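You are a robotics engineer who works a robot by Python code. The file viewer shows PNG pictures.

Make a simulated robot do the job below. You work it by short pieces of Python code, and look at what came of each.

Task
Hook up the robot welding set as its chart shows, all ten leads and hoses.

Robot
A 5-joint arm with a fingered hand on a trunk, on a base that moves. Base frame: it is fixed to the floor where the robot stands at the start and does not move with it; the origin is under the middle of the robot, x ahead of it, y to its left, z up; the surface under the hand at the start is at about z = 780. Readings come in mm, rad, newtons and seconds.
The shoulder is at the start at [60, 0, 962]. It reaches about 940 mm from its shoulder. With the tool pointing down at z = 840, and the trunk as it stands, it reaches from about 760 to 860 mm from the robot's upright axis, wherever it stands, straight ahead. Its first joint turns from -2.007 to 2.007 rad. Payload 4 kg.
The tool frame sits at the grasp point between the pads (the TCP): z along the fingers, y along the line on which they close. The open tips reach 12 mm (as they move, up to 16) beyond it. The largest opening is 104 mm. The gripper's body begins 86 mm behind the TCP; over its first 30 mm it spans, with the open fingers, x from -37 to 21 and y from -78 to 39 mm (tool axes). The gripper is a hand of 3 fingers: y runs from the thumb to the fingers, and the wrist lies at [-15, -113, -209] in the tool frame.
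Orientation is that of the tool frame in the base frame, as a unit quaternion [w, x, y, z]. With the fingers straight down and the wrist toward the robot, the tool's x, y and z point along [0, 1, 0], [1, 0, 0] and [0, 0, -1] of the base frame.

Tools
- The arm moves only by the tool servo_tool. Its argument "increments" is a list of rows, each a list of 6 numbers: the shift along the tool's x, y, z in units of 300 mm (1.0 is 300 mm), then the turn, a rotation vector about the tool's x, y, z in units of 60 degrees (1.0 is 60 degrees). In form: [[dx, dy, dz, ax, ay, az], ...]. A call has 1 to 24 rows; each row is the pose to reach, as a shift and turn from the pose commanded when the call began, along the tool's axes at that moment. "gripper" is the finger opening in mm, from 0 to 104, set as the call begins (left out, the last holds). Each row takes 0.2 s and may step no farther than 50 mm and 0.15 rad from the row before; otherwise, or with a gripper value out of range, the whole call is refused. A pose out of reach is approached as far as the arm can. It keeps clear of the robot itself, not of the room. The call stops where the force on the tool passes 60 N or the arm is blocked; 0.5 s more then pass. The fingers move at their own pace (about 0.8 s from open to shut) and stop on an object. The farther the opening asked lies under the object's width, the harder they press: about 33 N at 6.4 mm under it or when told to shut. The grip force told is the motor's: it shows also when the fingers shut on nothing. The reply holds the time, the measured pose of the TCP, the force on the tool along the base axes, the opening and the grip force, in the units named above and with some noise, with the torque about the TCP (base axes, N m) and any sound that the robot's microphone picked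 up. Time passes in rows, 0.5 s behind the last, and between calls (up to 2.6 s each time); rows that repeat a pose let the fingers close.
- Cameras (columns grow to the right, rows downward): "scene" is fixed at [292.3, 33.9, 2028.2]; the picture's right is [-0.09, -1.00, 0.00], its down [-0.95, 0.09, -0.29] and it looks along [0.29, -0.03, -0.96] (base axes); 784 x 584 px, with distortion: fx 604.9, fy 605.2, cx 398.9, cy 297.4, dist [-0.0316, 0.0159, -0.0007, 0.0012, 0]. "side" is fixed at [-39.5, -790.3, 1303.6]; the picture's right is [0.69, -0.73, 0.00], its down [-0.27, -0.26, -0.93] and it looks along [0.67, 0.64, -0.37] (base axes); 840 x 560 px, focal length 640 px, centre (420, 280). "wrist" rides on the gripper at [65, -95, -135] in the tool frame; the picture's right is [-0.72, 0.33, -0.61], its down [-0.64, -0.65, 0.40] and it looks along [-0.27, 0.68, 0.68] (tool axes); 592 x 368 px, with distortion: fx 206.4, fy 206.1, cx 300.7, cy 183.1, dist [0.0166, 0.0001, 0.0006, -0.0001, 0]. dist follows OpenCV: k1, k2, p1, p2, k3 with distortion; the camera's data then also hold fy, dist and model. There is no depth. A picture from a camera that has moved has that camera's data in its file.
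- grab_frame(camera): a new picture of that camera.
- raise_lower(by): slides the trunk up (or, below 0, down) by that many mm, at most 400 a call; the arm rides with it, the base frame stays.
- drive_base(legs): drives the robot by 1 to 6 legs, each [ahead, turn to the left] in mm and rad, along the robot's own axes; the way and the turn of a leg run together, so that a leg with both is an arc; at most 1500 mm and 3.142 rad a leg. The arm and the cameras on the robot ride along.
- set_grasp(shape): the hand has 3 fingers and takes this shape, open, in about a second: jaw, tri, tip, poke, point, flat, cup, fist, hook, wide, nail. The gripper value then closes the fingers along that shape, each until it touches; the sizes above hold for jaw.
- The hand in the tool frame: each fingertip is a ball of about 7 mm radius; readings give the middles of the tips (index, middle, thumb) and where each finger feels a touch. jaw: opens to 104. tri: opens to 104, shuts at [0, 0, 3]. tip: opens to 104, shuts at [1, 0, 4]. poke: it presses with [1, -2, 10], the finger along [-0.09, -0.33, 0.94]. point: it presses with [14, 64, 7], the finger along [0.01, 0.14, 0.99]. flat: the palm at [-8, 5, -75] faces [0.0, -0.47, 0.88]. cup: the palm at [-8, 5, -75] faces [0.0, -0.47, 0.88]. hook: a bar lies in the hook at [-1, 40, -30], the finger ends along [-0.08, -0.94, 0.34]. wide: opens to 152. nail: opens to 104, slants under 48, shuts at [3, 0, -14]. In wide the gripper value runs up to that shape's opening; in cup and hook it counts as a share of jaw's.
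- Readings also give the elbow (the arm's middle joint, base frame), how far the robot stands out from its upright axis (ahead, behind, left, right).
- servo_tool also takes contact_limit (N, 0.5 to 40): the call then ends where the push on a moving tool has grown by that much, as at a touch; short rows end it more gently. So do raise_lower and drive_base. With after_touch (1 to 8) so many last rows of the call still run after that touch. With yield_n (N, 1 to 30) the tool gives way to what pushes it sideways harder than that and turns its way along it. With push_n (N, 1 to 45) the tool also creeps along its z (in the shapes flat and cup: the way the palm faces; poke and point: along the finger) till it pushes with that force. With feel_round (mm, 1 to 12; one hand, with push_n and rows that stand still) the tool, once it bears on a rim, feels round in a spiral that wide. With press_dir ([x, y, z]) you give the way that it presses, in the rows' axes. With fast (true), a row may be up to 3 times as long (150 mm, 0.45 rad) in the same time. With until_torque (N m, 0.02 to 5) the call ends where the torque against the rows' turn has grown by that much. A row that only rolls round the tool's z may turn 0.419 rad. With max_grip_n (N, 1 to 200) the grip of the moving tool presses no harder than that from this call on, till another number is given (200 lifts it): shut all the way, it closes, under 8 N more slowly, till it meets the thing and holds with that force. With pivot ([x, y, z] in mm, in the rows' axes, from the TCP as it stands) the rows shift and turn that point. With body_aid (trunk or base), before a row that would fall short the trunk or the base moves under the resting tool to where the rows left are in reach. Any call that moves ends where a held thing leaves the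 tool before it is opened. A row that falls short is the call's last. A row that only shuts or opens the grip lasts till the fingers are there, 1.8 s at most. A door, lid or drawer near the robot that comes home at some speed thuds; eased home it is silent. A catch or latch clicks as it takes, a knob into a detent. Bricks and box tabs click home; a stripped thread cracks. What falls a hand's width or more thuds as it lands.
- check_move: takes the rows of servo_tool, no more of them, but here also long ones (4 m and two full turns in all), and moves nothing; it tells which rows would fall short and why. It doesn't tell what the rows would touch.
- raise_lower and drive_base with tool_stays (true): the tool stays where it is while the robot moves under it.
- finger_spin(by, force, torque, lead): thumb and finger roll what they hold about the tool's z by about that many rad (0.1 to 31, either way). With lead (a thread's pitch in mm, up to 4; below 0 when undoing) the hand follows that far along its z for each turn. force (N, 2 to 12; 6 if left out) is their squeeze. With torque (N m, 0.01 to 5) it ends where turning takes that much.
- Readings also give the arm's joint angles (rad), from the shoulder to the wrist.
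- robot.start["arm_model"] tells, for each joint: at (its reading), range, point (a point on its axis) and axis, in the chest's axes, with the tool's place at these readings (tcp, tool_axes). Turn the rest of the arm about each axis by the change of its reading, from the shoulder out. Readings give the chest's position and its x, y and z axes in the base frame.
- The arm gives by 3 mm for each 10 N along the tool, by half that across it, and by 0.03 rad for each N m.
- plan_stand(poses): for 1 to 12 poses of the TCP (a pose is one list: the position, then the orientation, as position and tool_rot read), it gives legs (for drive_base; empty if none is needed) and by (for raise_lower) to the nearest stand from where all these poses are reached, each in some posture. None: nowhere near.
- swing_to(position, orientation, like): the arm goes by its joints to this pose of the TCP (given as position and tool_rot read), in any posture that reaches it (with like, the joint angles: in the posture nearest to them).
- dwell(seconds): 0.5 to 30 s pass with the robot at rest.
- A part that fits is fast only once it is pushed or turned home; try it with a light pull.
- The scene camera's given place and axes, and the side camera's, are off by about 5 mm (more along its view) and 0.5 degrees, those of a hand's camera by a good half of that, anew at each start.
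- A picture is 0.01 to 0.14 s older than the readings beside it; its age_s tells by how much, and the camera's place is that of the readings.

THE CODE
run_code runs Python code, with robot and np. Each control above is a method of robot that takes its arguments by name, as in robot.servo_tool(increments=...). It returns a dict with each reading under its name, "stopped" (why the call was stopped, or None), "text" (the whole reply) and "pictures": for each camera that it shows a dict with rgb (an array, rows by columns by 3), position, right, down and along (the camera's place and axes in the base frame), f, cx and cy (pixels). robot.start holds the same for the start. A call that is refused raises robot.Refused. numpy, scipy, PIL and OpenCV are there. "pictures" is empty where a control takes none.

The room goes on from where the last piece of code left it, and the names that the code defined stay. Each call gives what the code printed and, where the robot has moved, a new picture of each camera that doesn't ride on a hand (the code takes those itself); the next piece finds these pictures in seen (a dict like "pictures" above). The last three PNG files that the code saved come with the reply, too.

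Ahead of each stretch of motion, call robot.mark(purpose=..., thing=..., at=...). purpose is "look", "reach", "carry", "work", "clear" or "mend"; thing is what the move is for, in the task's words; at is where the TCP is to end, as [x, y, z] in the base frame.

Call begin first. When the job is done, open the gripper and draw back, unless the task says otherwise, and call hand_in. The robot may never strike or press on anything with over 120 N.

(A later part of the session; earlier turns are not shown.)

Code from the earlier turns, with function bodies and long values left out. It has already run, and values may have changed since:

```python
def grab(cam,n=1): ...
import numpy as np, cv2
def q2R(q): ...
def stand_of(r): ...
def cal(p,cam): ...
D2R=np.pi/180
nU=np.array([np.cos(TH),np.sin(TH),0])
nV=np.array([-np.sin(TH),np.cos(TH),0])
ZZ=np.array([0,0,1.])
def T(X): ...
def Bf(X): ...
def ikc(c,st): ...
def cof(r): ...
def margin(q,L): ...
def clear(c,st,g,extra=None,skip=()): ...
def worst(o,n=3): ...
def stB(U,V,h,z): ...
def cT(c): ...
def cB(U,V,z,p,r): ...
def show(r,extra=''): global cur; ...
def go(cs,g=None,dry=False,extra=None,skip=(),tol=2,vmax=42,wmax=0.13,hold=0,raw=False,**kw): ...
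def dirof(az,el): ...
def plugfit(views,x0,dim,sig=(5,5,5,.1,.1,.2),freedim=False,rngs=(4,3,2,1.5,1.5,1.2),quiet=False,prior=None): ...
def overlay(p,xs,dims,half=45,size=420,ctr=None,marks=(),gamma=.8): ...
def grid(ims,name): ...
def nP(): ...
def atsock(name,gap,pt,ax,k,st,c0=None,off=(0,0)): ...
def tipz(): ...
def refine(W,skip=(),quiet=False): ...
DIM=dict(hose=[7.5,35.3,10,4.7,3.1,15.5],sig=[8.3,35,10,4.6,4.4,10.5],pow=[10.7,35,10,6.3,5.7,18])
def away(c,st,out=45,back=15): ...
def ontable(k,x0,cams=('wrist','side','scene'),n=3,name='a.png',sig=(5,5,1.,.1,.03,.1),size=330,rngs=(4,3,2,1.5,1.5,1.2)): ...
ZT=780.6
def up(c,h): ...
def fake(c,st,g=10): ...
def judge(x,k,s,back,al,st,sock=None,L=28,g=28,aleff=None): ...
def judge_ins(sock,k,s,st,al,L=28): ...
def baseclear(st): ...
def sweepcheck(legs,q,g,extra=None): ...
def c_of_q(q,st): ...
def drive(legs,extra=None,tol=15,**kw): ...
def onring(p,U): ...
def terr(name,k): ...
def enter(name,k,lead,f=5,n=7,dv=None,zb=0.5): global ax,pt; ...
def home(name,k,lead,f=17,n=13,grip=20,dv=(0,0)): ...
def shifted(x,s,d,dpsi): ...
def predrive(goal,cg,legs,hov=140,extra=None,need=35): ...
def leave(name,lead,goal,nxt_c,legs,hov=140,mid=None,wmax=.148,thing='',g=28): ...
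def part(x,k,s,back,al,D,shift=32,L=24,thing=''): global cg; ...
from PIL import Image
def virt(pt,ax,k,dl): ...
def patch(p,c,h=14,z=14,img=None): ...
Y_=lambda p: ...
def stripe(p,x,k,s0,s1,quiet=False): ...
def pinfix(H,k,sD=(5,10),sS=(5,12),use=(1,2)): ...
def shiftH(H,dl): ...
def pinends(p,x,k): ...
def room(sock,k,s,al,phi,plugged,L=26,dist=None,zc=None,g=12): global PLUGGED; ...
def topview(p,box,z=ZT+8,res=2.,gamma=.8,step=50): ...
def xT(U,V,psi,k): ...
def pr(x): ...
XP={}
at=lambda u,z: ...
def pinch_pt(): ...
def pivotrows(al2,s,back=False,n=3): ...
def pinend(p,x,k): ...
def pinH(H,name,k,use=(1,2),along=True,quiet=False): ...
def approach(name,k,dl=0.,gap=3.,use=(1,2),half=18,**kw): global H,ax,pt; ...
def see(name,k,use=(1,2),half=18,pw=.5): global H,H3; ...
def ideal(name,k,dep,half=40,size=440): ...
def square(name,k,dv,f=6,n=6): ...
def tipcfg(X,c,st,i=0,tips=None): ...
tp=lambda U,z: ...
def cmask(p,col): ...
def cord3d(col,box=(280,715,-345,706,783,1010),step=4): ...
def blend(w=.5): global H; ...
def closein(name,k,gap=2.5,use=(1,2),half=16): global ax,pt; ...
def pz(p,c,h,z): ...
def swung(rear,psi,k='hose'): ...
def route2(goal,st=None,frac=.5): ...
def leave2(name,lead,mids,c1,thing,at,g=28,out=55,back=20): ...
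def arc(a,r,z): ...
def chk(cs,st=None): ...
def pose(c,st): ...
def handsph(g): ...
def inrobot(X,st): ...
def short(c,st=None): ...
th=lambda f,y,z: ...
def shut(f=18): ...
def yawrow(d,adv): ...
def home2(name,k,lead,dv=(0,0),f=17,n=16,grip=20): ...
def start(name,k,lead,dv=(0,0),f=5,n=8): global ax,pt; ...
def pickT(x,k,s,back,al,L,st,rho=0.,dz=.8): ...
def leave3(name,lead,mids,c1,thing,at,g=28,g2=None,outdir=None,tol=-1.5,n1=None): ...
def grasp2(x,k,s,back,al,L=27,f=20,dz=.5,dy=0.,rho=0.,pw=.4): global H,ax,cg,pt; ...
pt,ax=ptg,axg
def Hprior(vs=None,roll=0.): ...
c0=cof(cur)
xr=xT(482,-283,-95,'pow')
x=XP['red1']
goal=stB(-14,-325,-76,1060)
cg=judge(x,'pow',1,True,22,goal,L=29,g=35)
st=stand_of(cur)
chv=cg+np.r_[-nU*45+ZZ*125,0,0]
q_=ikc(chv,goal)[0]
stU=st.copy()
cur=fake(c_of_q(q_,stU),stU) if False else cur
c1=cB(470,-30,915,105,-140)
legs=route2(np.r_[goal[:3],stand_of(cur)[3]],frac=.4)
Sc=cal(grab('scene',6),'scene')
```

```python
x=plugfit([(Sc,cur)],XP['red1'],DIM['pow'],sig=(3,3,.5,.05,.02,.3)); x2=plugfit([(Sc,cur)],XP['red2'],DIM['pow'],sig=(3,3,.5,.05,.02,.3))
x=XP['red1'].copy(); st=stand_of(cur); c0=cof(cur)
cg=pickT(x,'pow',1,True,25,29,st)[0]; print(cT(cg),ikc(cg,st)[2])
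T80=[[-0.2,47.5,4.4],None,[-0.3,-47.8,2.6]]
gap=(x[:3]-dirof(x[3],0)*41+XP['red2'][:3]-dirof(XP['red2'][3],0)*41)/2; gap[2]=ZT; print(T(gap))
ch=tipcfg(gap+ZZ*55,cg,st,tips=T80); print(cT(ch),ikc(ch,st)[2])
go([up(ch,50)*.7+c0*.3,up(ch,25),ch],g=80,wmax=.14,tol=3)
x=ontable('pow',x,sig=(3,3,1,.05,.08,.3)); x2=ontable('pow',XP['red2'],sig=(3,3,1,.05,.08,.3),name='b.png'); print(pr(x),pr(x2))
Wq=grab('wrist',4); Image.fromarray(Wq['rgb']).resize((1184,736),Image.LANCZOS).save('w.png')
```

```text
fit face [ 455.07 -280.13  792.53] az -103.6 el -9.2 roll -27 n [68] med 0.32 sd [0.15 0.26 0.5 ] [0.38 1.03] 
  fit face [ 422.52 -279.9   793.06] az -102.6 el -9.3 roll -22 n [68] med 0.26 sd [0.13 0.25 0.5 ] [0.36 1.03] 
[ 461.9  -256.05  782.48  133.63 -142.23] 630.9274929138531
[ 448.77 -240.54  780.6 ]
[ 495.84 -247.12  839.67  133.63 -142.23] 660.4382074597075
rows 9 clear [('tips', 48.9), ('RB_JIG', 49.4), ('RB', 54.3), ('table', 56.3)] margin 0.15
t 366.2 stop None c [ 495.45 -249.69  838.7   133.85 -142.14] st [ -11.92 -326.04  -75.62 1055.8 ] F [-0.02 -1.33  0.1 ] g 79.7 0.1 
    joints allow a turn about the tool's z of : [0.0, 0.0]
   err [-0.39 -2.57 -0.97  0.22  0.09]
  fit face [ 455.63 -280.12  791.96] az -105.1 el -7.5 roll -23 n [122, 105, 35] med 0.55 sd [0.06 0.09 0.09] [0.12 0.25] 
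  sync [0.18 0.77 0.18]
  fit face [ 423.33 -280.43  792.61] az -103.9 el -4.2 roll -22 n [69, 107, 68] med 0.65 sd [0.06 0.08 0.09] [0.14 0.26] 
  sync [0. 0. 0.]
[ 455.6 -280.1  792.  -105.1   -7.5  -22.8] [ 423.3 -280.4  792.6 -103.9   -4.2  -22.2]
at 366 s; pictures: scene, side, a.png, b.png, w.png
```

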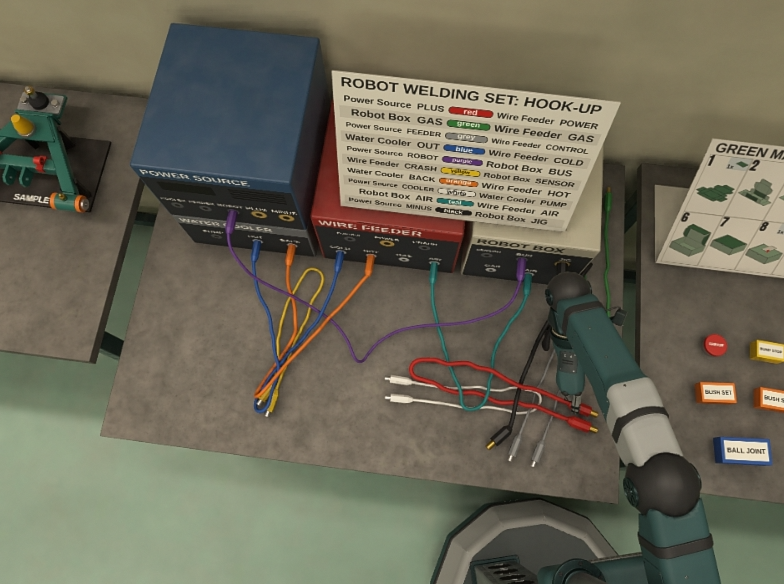

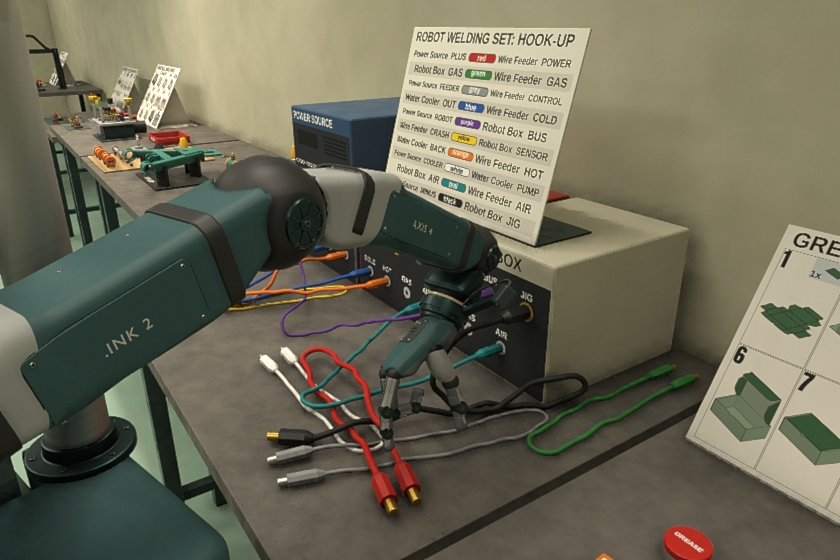

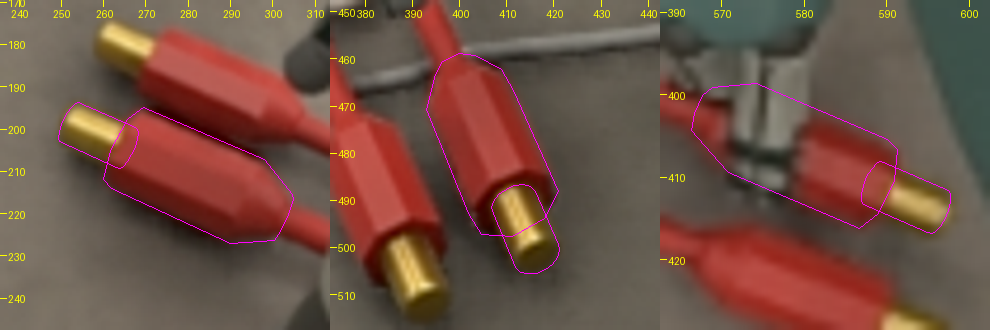

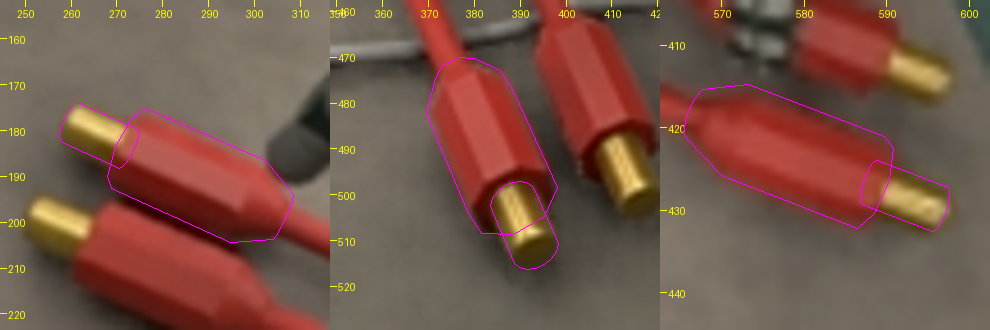

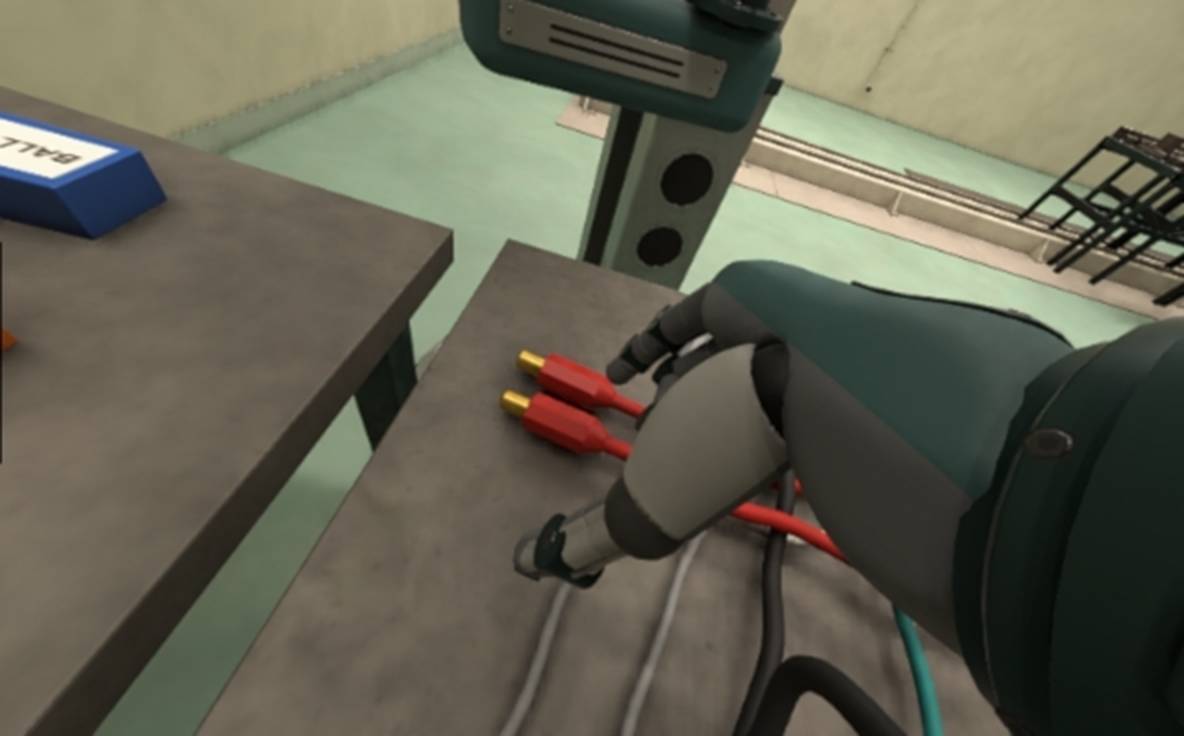

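```python
import inspect
miss=[]
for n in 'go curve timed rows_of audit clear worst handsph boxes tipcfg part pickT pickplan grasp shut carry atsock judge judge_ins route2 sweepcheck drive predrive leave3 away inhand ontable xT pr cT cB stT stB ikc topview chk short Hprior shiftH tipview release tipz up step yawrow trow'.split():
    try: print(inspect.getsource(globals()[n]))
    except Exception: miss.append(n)
print(miss); print(DIM)
```

```text
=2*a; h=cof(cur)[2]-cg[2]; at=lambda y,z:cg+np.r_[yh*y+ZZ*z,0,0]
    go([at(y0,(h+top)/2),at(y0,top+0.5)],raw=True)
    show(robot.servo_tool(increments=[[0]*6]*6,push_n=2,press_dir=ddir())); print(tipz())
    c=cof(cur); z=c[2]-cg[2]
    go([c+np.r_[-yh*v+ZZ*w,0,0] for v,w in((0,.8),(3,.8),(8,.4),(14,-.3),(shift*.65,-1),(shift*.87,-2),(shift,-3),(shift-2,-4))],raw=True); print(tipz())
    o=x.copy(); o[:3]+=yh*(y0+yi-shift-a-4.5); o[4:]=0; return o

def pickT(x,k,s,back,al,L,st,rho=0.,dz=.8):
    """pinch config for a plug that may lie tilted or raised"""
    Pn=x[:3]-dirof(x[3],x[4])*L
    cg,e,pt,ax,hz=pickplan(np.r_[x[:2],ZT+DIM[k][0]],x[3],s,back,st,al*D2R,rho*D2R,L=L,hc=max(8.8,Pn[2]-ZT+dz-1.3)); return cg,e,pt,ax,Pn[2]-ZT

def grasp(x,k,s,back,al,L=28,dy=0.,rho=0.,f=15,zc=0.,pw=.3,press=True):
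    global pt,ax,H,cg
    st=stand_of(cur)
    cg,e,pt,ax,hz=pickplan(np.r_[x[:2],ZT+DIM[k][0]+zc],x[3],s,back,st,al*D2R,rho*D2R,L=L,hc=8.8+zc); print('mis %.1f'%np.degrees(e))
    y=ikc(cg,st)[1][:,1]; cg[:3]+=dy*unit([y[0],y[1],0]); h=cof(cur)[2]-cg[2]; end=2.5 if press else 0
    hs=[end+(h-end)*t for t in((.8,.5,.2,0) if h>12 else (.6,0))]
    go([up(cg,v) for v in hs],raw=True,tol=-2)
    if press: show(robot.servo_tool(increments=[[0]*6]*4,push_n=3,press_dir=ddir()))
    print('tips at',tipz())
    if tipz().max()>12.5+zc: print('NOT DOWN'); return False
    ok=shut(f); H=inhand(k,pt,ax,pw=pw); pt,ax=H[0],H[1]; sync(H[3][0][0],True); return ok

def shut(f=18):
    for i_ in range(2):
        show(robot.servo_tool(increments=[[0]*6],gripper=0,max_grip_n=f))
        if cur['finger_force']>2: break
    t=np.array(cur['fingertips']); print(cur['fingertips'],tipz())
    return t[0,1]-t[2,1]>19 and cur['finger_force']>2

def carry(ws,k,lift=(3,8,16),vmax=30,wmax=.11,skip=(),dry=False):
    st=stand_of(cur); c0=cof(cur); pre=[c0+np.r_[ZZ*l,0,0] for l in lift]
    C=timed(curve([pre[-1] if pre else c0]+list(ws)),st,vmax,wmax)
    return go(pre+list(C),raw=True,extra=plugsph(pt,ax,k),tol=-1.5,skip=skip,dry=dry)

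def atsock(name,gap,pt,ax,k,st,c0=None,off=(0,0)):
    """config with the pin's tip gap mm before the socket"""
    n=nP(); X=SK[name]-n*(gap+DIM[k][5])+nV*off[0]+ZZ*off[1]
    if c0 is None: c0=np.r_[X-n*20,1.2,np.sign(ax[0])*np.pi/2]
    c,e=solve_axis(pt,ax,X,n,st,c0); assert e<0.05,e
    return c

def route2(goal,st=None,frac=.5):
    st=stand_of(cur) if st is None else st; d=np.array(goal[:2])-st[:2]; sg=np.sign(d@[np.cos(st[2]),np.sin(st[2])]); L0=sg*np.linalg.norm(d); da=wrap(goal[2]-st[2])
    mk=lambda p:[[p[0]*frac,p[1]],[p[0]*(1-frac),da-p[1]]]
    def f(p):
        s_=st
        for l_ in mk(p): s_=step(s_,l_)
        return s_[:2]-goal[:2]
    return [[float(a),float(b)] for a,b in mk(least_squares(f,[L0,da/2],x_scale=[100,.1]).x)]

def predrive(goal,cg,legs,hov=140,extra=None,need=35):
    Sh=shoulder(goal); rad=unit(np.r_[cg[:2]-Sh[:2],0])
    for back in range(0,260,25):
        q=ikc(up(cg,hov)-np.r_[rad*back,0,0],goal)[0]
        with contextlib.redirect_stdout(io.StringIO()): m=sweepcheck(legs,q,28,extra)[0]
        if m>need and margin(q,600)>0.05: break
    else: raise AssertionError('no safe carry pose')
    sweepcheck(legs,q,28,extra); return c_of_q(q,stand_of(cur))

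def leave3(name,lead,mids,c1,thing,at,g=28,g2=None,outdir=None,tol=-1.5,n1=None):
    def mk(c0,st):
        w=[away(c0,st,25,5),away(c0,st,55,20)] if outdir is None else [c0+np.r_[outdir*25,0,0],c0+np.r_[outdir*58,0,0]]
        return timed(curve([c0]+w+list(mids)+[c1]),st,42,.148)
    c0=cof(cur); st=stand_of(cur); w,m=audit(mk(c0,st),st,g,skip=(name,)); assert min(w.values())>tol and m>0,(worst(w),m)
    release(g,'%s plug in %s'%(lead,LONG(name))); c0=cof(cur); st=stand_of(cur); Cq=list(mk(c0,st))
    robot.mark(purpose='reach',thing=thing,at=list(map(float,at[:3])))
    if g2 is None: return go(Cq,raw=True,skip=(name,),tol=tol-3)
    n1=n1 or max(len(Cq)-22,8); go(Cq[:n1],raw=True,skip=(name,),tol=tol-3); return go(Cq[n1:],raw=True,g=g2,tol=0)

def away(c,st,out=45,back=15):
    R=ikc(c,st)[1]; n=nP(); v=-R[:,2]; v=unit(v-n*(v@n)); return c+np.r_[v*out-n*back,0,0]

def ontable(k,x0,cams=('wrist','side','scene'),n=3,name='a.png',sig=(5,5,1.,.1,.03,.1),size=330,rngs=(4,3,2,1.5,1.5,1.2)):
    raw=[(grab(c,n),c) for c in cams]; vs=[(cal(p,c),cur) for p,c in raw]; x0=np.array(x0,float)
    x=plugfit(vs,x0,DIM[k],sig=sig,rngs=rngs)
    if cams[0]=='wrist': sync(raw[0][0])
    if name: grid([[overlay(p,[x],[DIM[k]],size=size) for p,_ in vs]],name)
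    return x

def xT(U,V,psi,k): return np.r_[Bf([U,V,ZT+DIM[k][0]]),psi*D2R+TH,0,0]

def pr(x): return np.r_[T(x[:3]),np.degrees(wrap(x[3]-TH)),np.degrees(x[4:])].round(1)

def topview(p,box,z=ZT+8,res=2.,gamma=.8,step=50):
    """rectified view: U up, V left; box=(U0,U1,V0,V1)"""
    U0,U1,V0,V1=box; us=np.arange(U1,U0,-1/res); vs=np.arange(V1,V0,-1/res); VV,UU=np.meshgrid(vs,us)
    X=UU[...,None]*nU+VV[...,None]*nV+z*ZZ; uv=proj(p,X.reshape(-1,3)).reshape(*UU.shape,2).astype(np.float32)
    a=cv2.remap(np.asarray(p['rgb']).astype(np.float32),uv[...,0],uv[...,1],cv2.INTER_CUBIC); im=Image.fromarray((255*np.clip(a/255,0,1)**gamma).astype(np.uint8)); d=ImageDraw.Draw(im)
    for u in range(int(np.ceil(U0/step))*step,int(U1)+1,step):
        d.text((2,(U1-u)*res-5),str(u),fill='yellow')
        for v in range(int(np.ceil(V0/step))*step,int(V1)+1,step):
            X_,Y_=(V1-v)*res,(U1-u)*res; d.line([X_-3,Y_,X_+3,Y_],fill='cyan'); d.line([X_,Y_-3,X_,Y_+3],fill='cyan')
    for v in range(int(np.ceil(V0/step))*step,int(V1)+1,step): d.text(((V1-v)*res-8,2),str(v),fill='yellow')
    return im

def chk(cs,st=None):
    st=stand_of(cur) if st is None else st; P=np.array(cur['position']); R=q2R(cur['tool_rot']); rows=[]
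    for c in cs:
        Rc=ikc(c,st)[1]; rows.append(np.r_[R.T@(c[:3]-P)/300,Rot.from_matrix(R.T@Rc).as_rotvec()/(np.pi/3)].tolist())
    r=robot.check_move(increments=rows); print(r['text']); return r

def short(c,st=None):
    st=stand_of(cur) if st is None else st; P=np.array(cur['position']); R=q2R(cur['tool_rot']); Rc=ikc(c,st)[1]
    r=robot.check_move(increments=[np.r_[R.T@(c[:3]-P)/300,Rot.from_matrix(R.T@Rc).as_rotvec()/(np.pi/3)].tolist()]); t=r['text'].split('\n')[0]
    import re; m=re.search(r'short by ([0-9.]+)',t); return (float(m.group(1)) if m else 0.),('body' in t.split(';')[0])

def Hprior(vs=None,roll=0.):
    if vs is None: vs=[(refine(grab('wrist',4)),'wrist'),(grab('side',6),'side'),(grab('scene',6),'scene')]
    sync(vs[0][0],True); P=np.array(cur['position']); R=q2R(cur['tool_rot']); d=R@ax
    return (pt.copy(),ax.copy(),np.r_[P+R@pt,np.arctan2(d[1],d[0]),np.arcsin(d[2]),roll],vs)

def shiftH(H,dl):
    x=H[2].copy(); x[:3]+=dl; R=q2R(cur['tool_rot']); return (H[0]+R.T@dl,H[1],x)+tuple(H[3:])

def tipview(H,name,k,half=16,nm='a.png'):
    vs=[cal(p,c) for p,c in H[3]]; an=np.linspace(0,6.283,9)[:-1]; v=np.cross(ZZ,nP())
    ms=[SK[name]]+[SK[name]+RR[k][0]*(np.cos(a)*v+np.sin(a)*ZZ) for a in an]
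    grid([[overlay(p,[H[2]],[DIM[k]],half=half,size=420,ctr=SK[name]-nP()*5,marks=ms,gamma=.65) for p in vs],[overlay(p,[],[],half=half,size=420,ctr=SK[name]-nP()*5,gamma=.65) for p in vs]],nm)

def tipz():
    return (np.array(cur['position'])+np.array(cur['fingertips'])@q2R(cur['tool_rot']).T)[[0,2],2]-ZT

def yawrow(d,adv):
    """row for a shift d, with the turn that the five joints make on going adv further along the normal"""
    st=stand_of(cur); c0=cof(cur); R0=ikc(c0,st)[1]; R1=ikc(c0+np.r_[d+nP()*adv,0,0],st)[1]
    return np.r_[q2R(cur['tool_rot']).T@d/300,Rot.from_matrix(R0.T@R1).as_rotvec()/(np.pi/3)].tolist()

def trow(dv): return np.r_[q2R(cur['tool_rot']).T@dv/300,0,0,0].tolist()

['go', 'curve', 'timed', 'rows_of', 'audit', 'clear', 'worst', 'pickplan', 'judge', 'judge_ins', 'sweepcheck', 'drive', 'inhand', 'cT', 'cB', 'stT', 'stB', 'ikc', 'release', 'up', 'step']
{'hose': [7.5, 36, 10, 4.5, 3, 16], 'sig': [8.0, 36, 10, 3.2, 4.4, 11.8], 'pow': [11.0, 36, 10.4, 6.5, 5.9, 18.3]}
at 366 s; pictures: none, as the robot has not moved
```

```python
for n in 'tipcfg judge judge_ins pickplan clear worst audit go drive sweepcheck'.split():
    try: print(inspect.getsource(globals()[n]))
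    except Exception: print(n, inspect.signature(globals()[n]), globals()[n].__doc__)
Sc=cal(grab('scene',6),'scene'); Dc=cal(grab('side',6),'side'); Wc=cal(refine(grab('wrist',4),quiet=True),'wrist')
topview(Sc,(280,720,-360,120),res=2.).save('a.png')
grid([[overlay(p,[x,x2],[DIM['pow']]*2,half=70,size=520) for p in (Wc,Dc,Sc)]],'b.png')
Image.fromarray(np.asarray(Dc['rgb'])).save('c.png')
print(pr(x),pr(x2),T(gap) if len(gap)==3 else gap,cT(cg),cT(cof(cur)),T80)
```

```text
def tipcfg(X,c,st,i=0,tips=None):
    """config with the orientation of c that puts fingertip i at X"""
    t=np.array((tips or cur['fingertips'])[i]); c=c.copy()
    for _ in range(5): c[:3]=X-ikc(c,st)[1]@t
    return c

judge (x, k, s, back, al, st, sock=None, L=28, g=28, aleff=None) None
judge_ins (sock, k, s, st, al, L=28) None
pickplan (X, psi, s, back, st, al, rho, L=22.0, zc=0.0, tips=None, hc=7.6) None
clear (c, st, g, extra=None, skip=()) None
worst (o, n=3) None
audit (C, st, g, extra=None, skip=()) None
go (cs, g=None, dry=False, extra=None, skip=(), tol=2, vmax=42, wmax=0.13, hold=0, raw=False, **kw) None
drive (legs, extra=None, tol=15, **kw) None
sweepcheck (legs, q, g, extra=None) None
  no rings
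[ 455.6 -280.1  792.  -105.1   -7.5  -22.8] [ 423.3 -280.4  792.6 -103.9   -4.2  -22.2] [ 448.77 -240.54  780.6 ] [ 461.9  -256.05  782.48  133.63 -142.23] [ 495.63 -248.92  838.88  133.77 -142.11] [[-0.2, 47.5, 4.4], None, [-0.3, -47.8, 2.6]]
at 366 s; pictures: a.png, b.png, c.png
```

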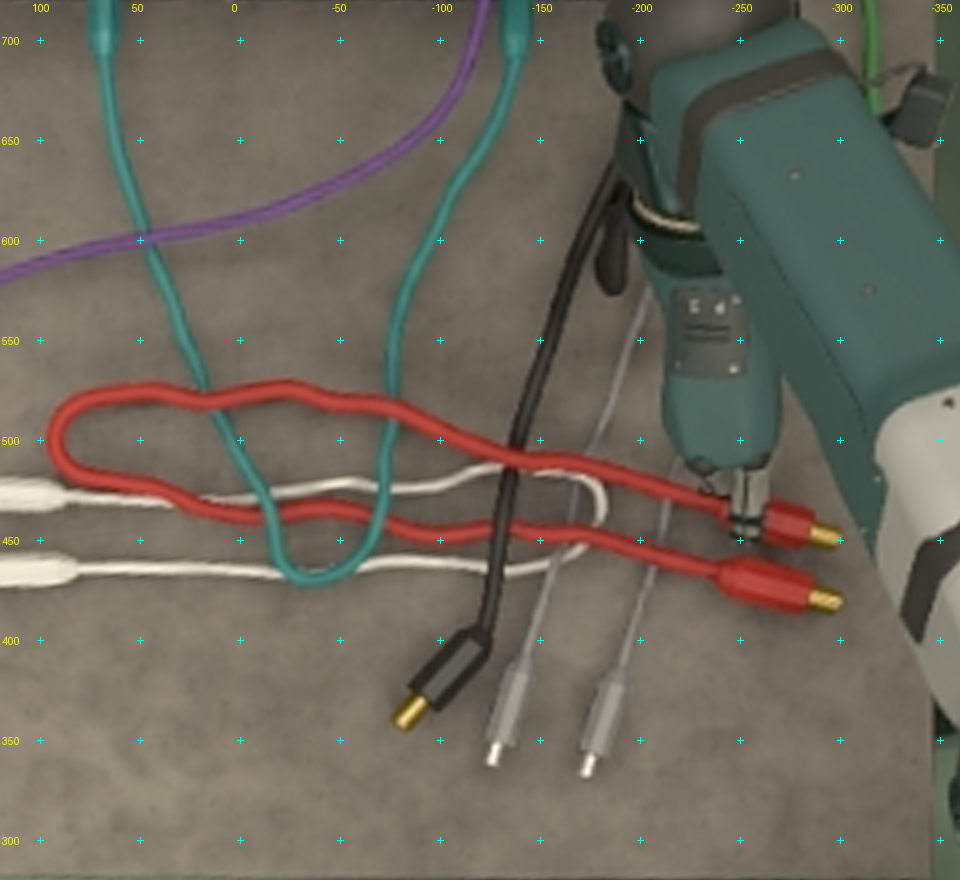

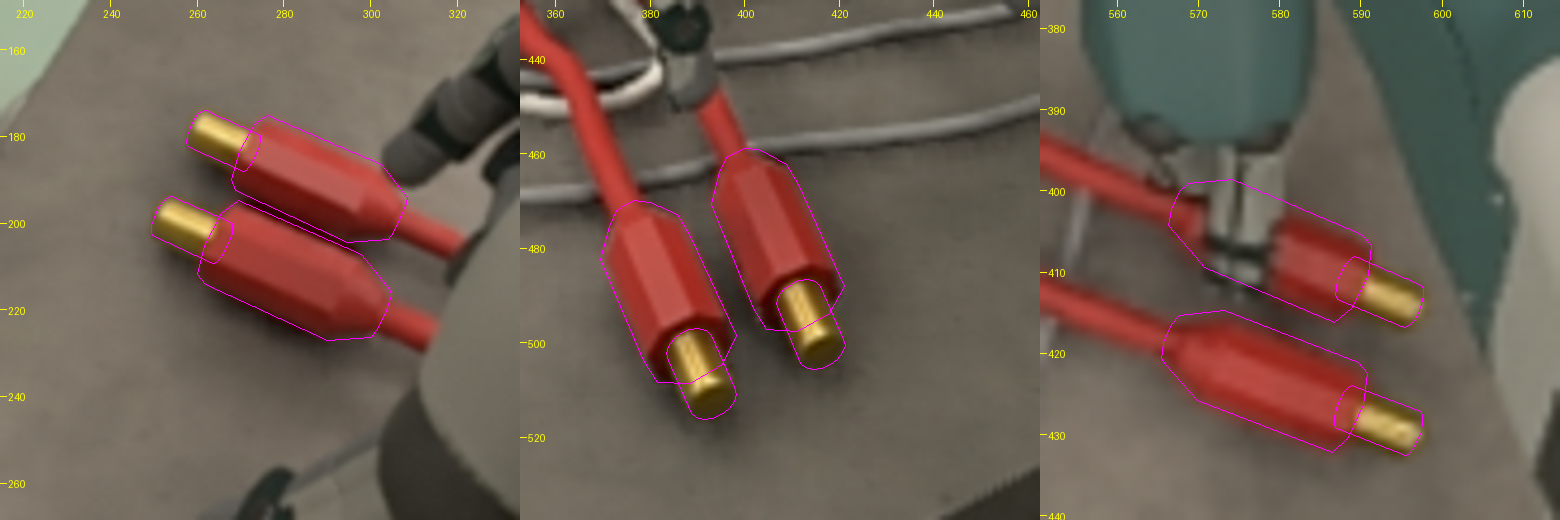

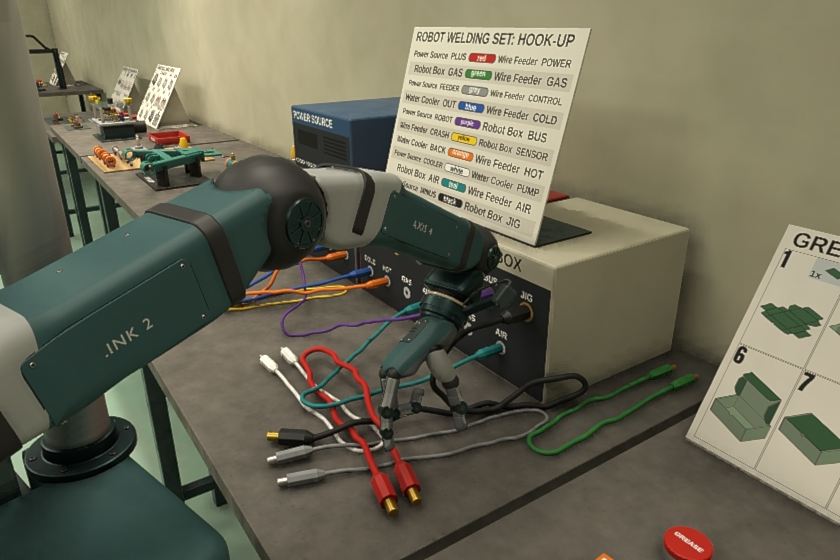

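```python
st=stand_of(cur); c0=cof(cur)
tips=[cur['fingertips'][0],None,cur['fingertips'][2]]
fw=dirof(x[3],0); sd=np.cross(fw,ZZ); 
if sd@nU>0: sd=-sd
print(T(fw*100),T(sd*100))
mid=(x[:3]+x2[:3])/2; 
g0=Bf([448.8,-240.5,ZT]); print((g0-x[:3])@fw,(g0-x[:3])@sd,(g0-x2[:3])@fw,(g0-x2[:3])@sd)
tipnow=np.array(cur['position'])+q2R(cur['tool_rot'])@np.array(tips[0]); print(T(tipnow))
Pts=[g0+ZZ*h for h in (45,28,17,12)]
C=[tipcfg(X,cg,st,0,tips) for X in Pts]
for c in C:
    R=ikc(c,st)[1]; print(cT(c),T(c[:3]+R@np.array(tips[2])),short(c))
Pp=[g0+ZZ*11.5+sd*a+fw*b for a,b in((4,1),(11,6),(20,12),(30,15),(38,16),(42,16))]
C2=[tipcfg(X,cg,st,0,tips) for X in Pp]
for c in C2:
    R=ikc(c,st)[1]; print(cT(c),T(c[:3]+R@np.array(tips[2])),short(c))
go(C+C2,raw=True,dry=True,tol=-2)
```

```text
[-26.13 -96.53   0.  ] [-96.53  26.13   0.  ]
-36.455504463207596 16.940686180239606 -45.19683840522022 -14.153281267921109
[ 449.14 -243.02  835.06]
[ 495.31 -246.2   829.47  133.63 -142.23] [ 541.95 -255.23  826.13] (0.0, False)
[ 495.31 -246.2   812.47  133.63 -142.23] [ 541.95 -255.23  809.13] (0.0, False)
[ 495.31 -246.2   801.47  133.63 -142.23] [ 541.95 -255.23  798.13] (0.0, False)
[ 495.31 -246.2   796.47  133.63 -142.23] [ 541.95 -255.23  793.13] (0.0, False)
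[ 491.21 -245.98  795.97  133.63 -142.23] [ 537.88 -254.86  792.63] (0.0, False)
[ 483.14 -248.99  795.97  133.63 -142.23] [ 529.81 -257.88  792.63] (0.0, False)
[ 472.89 -252.41  795.97  133.63 -142.23] [ 519.56 -261.28  792.63] (0.0, False)
[ 462.49 -252.34  795.97  133.63 -142.23] [ 509.23 -260.87  792.63] (0.0, False)
[ 454.55 -250.81  795.97  133.63 -142.23] [ 501.36 -258.91  792.63] (0.0, False)
[ 450.72 -249.5   795.97  133.63 -142.23] [ 497.57 -257.35  792.63] (0.0, False)
rows 10 clear [('tips', 5.2), ('table', 12.6), ('RB_JIG', 20.1), ('RB_BUS', 42.9)] margin 0.17
at 366 s; pictures: scene, side
```

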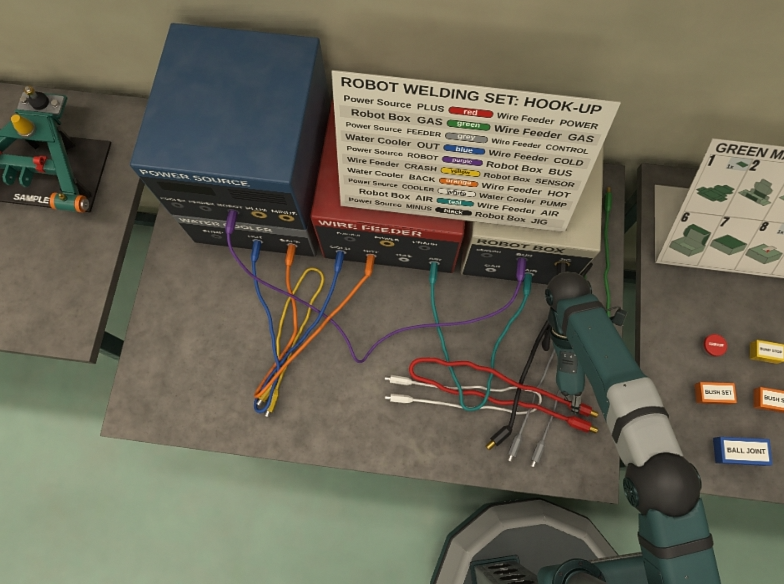

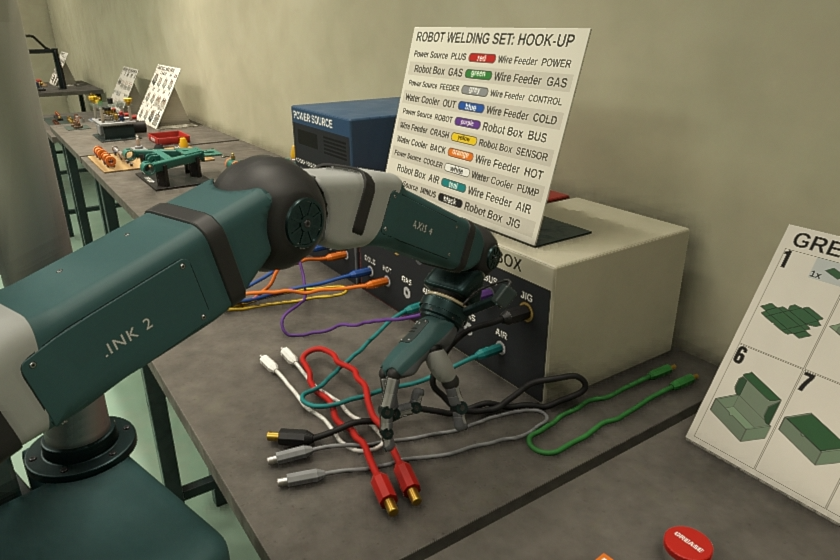

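```python
g1=g0-fw*3+sd*.7
C=[tipcfg(g1+ZZ*h,cg,st,0,tips) for h in (46,30,18,12)]
C2=[tipcfg(g1+ZZ*11.5+sd*a+fw*b,cg,st,0,tips) for a,b in((4,1),(11,7),(20,14),(30,18),(38,19),(41,19))]
robot.mark(purpose='work',thing='red lead: part its two plugs to make room for the fingers',at=C2[-1][:3].tolist())
go(C,raw=True,tol=-2); print(tipz(),cur['ft_force'])
if np.linalg.norm(cur['ft_force'])<5:
    go(C2,raw=True,tol=-2); print(tipz(),cur['ft_force'])
Sc=cal(grab('scene',6),'scene'); Dc=cal(grab('side',6),'side'); Wc=cal(grab('wrist',4),'wrist')
grid([[overlay(p,[x,x2],[DIM['pow']]*2,half=80,size=520) for p in (Wc,Dc,Sc)]],'b.png')
```

```text
rows 4 clear [('tips', 5.7), ('table', 13.1), ('RB_JIG', 21.3), ('RB_BUS', 40.3)] margin 0.16
t 367.4 stop None c [ 496.38 -242.13  796.8   133.73 -142.18] st [ -12.21 -326.11  -75.62 1055.8 ] F [ 0.16 -0.27  0.3 ] g 79.7 0.1 
    joints allow a turn about the tool's z of : [0.0, 0.0]
   err [0.93 0.71 0.33 0.09 0.05]
[12.37 12.83] [0.1, -0.3, 0.3]
rows 6 clear [('tips', 5.2), ('table', 12.6), ('RB_JIG', 23.1), ('RB_BUS', 41.3)] margin 0.22
t 369.1 stop None c [ 451.57 -249.69  796.    133.48 -142.23] st [ -12.09 -326.18  -75.62 1055.8 ] F [-0.08 -0.12 -0.1 ] g 76.3 0.1 
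    touch : [[-3.4, 53.2, -2.2], None, None]
    joints allow a turn about the tool's z of : [0.0, 0.0]
   err [ 0.57 -0.09  0.03 -0.15 -0.  ]
[12.9  12.22] [-0.1, -0.1, -0.1]
at 369 s; pictures: scene, side, b.png
```

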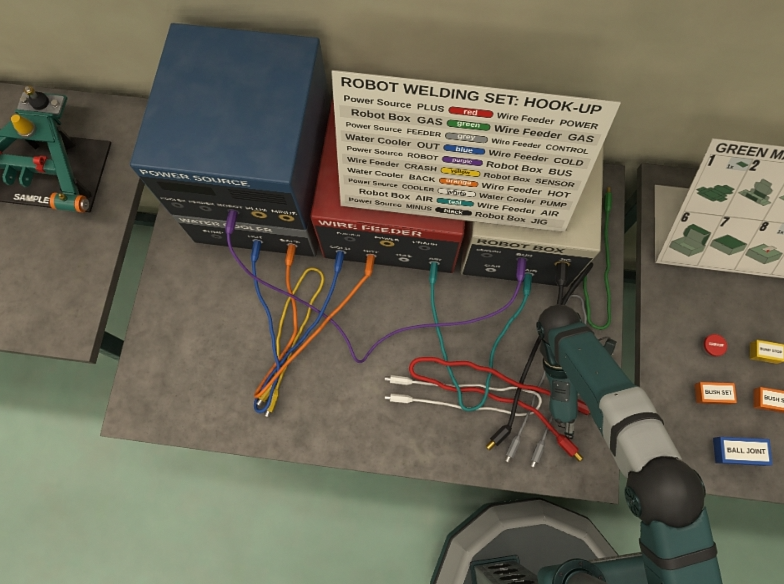

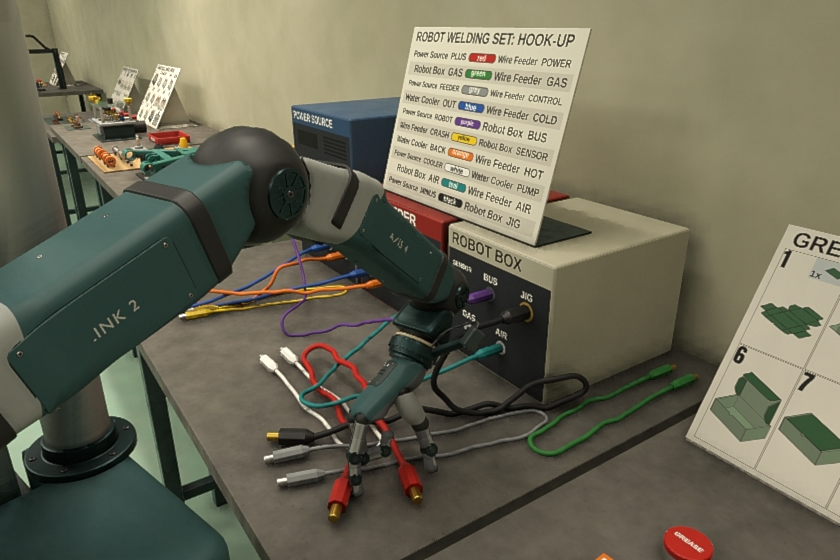

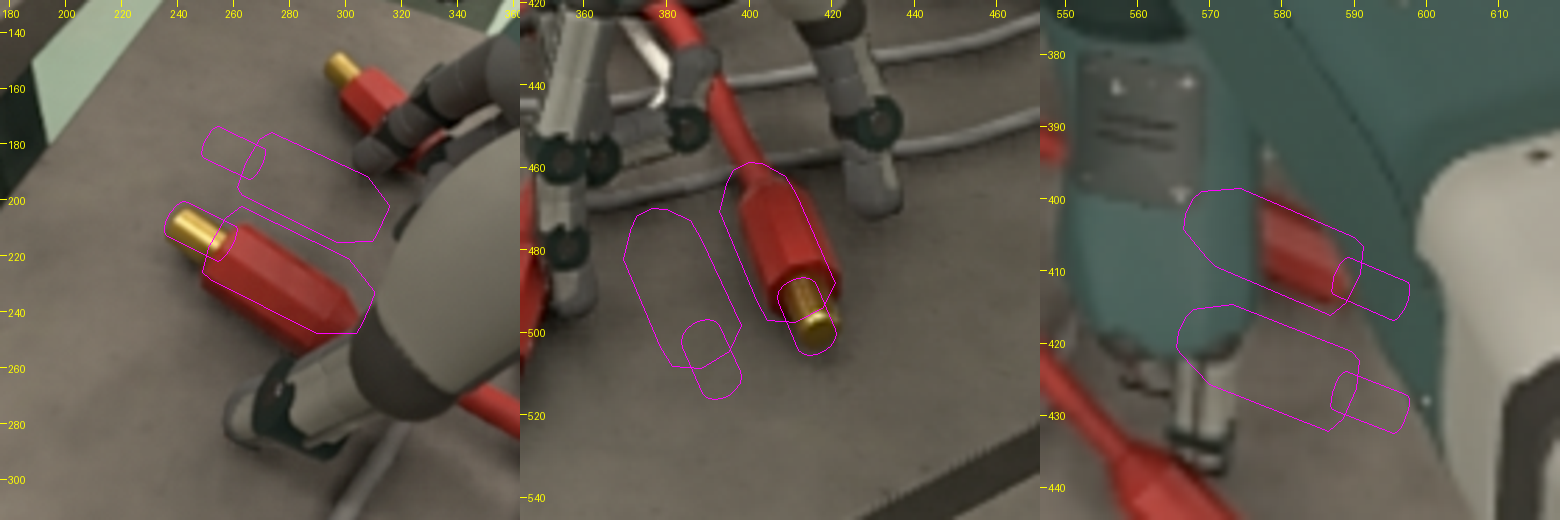

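```python
x=ontable('pow',x,cams=('wrist','side'),sig=(5,5,2.,.1,.1,.2),size=400); print(pr(x))
st=stand_of(cur); cg,e,pt_,ax_,hp=pickT(x,'pow',1,True,25,28,st,0.,.5); print(cT(cg),np.degrees(e),hp,cT(cof(cur)))
for al in (22,25,28,31):
    c_,e_=pickT(x,'pow',1,True,al,28,st,0.,.5)[:2]; q,R,re=ikc(c_,st)[:3]
    print(al,np.degrees(e_).round(1),cT(c_),worst(clear(c_,st,35)[0],4),round(margin(q,re),2))
```

```text
fit face [ 458.73 -279.4   791.23] az -109.4 el -0.7 roll 6 n [135, 99] med 0.28 sd [0.05 0.06 0.07] [0.12 0.23] 
  sync [-1.01  0.98 -1.95]
[ 458.7 -279.4  791.2 -109.4   -0.7    6.4]
[ 466.96 -257.54  776.79  133.63 -142.23] 9.36536122143257 10.978068466893205 [ 450.57 -248.71  794.05  133.64 -141.99]
22 12.1 [ 467.28 -256.85  776.57  132.23 -146.12] [('tips', 3.2), ('table', 3.8), ('RB_JIG', 29.3), ('RB_BUS', 60.8)] 0.3
25 9.4 [ 466.96 -257.54  776.79  133.63 -142.23] [('tips', 3.2), ('table', 3.7), ('RB_JIG', 22.6), ('RB_BUS', 53.9)] 0.3
28 6.8 [ 466.6  -258.2   777.04  135.16 -138.54] [('tips', 3.2), ('table', 3.7), ('RB_JIG', 15.5), ('RB_BUS', 46.9)] 0.3
31 4.4 [ 466.2  -258.83  777.34  136.8  -135.05] [('tips', 3.2), ('table', 3.5), ('RB_JIG', 8.3), ('RB_BUS', 39.9)] 0.26
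at 369 s; pictures: a.png
```

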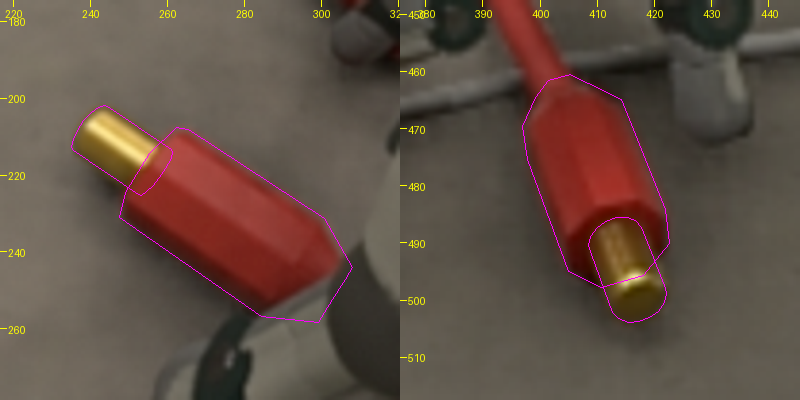

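```python
cg=pickT(x,'pow',1,True,27,28,st,0.,.5)[0]; c0=cof(cur)
robot.mark(purpose='reach',thing='red lead, plug for Power Source PLUS',at=cg[:3].tolist())
c1=up(cg,c0[2]-cg[2]+1)
go([c0+(c1-c0)*t for t in (.35,.8,1.)],g=36,raw=True,tol=-2); print(cur['fingertips'],tipz())
ok=grasp2(x,'pow',1,True,27,L=28,f=25); print(ok,pt,ax,np.degrees(np.arcsin(ax[2])))
```

```text
rows 3 clear [('tips', 20.7), ('table', 21.3), ('RB_JIG', 29.5), ('RB_BUS', 57.6)] margin 0.28
t 370.5 stop None c [ 466.76 -259.93  796.    134.64 -140.33] st [ -12.12 -326.08  -75.62 1055.8 ] F [-0.85  0.13  0.  ] g 39.7 8.3 
    joints allow a turn about the tool's z of : [0.0, 0.0]
   err [ 0.03 -1.95  0.95  0.   -0.58]
[[1.6, 25.9, -14.4], [-8.6, -2.5, -47.1], [1.9, -28.1, -15.0]] [29.07 29.56]
mis 7.6 axis height 11.0
rows 4 clear [('tips', 3.2), ('table', 3.7), ('RB_JIG', 17.9), ('RB_BUS', 49.3)] margin 0.30
t 371.6 stop None c [ 467.97 -257.01  777.8   134.59 -139.52] st [ -12.21 -326.11  -75.62 1055.9 ] F [-0.2   0.47  2.9 ] g 35.9 0.1 
    touch : [[0.9, 49.0, -17.8], [-7.5, -1.6, -24.8], None]
    joints allow a turn about the tool's z of : [0.0, 0.0]
   err [ 1.24  0.97  0.85 -0.05  0.22]
tips at [10.68 11.25]
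t 373.7 stop None c [ 466.35 -257.57  777.7   134.81 -139.44] st [ -12.21 -326.11  -75.62 1055.9 ] F [-0.4  -1.01  4.5 ] g 13.3 18.8 
    mean force : [-0.18, 0.28, 1.72]
    touch : [[4.1, 9.8, -11.2], None, [1.8, -11.0, -13.1]]
    joints allow a turn about the tool's z of : [0.0, 0.0]
[[3.4, 13.5, -12.3], [-9.2, -3.1, -57.2], [2.2, -16.2, -14.8]] [ 9.59 11.26]
  fit face [ 460.77 -281.88  791.61] az -103.4 el -0.1 roll -176 n [137, 86, 9] med 0.61 sd [0.06 0.06 0.07] [0.16 0.23] 
  in hand [29.02 -0.47 -1.65] [0.888, 0.03, 0.459] offset y,out [-0.06 -1.46] L 28.8
True [29.02 -0.47 -1.65] [0.89 0.03 0.46] 27.31451703230087
at 374 s; pictures: scene, side, a.png
```

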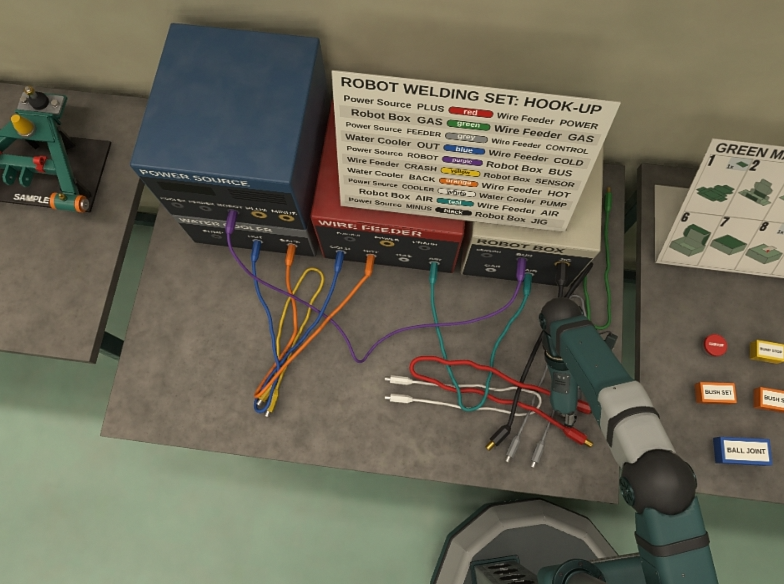

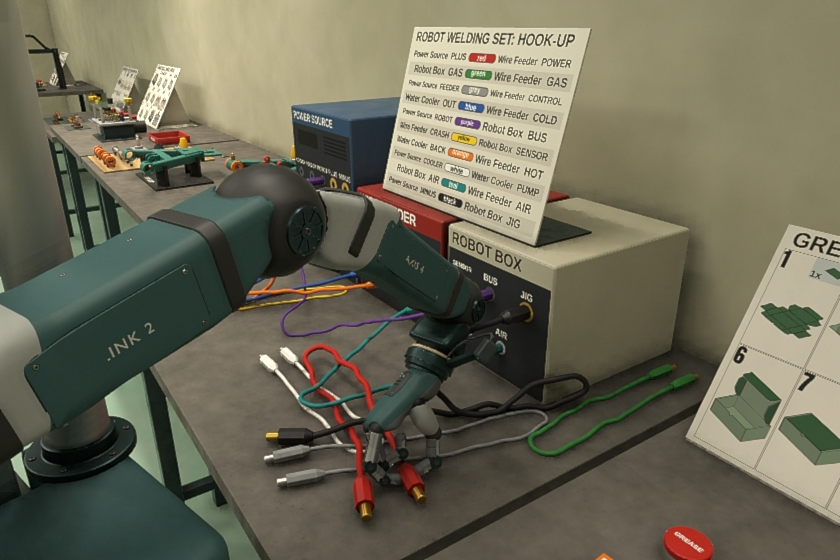

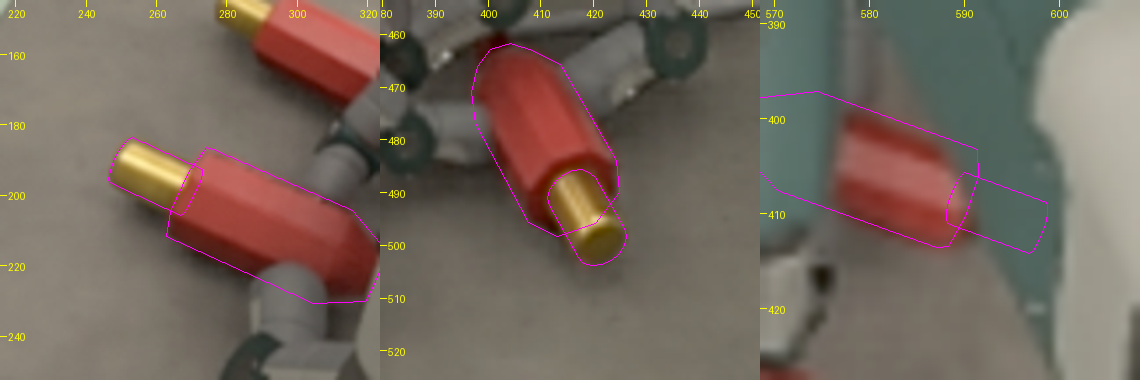

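```python
for U,V,h,z in [(20,330,-85,1056),(20,400,-85,1056),(20,470,-85,1056),(20,260,-85,1056),(-10,400,-85,1056),(20,400,-85,1150)]:
    goal=stB(U,V,h,z); out=[]
    for al in (12,20,27):
        a_=np.array([np.cos(al*D2R),0,np.sin(al*D2R)]); p_=np.array([3,-1.5,-15.])+28.8*a_
        c=atsock('PS_PLUS',-18.3,p_,a_,'pow',goal); q,R,re=ikc(c,goal)[:3]
        print((U,V,h,z),al,cT(c),'reach %.0f marg %.2f'%(re,margin(q,re)),worst(clear(c,goal,13,skip=('PS_PLUS',))[0],3),worst(clear(c,goal,27,skip=('PS_PLUS',))[0],2))
```

```text
(20, 330, -85, 1056) 12 [694.69 423.69 973.15  80.27 108.17] reach 638 marg 0.29 [('PS', 12.4), ('PS_ROBOT', 16.5), ('WF', 44.0)] [('PS', 12.4), ('PS_ROBOT', 16.3)]
(20, 330, -85, 1056) 20 [696.82 424.1  973.65  73.85 113.74] reach 611 marg 0.28 [('PS', 16.4), ('PS_ROBOT', 17.5), ('WF', 48.7)] [('PS', 16.4), ('PS_ROBOT', 17.6)]
(20, 330, -85, 1056) 27 [698.65 424.39 974.38  68.31 119.04] reach 589 marg 0.28 [('PS_ROBOT', 18.7), ('PS', 20.5), ('WF', 53.4)] [('PS_ROBOT', 19.1), ('PS', 20.5)]
(20, 400, -85, 1056) 12 [694.69 423.45 972.99  80.41 102.  ] reach 630 marg 0.39 [('PS', 12.6), ('PS_ROBOT', 15.9), ('WF', 44.8)] [('PS', 12.6), ('PS_ROBOT', 15.5)]
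(20, 400, -85, 1056) 20 [696.82 423.72 973.38  74.09 107.39] reach 603 marg 0.39 [('PS_ROBOT', 16.5), ('PS', 16.9), ('WF', 49.4)] [('PS_ROBOT', 16.3), ('PS', 16.9)]
(20, 400, -85, 1056) 27 [698.64 423.89 974.    68.65 112.46] reach 581 marg 0.39 [('PS_ROBOT', 17.3), ('PS', 20.5), ('WF', 53.9)] [('PS_ROBOT', 17.4), ('PS', 20.5)]
(20, 470, -85, 1056) 12 [694.69 423.22 972.84  80.44  95.73] reach 628 marg 0.50 [('PS', 12.7), ('PS_ROBOT', 15.2), ('WF', 45.5)] [('PS', 12.7), ('PS_ROBOT', 14.8)]
(20, 470, -85, 1056) 20 [696.82 423.33 973.12  74.14 100.93] reach 602 marg 0.50 [('PS_ROBOT', 15.4), ('PS', 17.3), ('WF', 50.0)] [('PS_ROBOT', 15.1), ('PS', 17.3)]
(20, 470, -85, 1056) 27 [698.64 423.38 973.63  68.74 105.76] reach 579 marg 0.50 [('PS_ROBOT', 15.8), ('PS', 20.5), ('WF', 54.5)] [('PS_ROBOT', 15.7), ('PS', 20.5)]
(20, 260, -85, 1056) 12 [694.69 423.92 973.31  80.02 114.12] reach 653 marg 0.19 [('PS', 12.2), ('PS_ROBOT', 17.1), ('WF', 43.2)] [('PS', 12.2), ('PS_ROBOT', 17.0)]
(20, 260, -85, 1056) 20 [696.82 424.47 973.94  73.42 119.86] reach 626 marg 0.18 [('PS', 15.8), ('PS_ROBOT', 18.6), ('WF', 47.7)] [('PS', 15.8), ('PS_ROBOT', 18.8)]
(20, 260, -85, 1056) 27 [698.65 424.88 974.79  67.71 125.39] reach 603 marg 0.18 [('PS_ROBOT', 20.2), ('PS', 20.5), ('WF', 52.8)] [('PS', 20.5), ('PS_ROBOT', 20.8)]
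(-10, 400, -85, 1056) 12 [694.69 423.45 972.99  80.41 101.8 ] reach 659 marg 0.33 [('PS', 12.6), ('PS_ROBOT', 15.8), ('WF', 44.9)] [('PS', 12.6), ('PS_ROBOT', 15.5)]
(-10, 400, -85, 1056) 20 [696.82 423.7  973.37  74.09 107.18] reach 632 marg 0.39 [('PS_ROBOT', 16.4), ('PS', 16.9), ('WF', 49.4)] [('PS_ROBOT', 16.3), ('PS', 16.9)]
(-10, 400, -85, 1056) 27 [698.64 423.88 973.98  68.66 112.23] reach 610 marg 0.39 [('PS_ROBOT', 17.2), ('PS', 20.5), ('WF', 53.9)] [('PS_ROBOT', 17.3), ('PS', 20.5)]
(20, 400, -85, 1150) 12 [694.69 423.45 972.99  80.41 102.  ] reach 615 marg 0.39 [('PS', 12.6), ('PS_ROBOT', 15.9), ('WF', 44.8)] [('PS', 12.6), ('PS_ROBOT', 15.5)]
(20, 400, -85, 1150) 20 [696.82 423.72 973.38  74.09 107.39] reach 589 marg 0.39 [('PS_ROBOT', 16.5), ('PS', 16.9), ('WF', 49.4)] [('PS_ROBOT', 16.3), ('PS', 16.9)]
(20, 400, -85, 1150) 27 [698.64 423.89 974.    68.65 112.46] reach 568 marg 0.39 [('PS_ROBOT', 17.3), ('PS', 20.5), ('WF', 53.9)] [('PS_ROBOT', 17.4), ('PS', 20.5)]
at 374 s; pictures: none, as the robot has not moved
```

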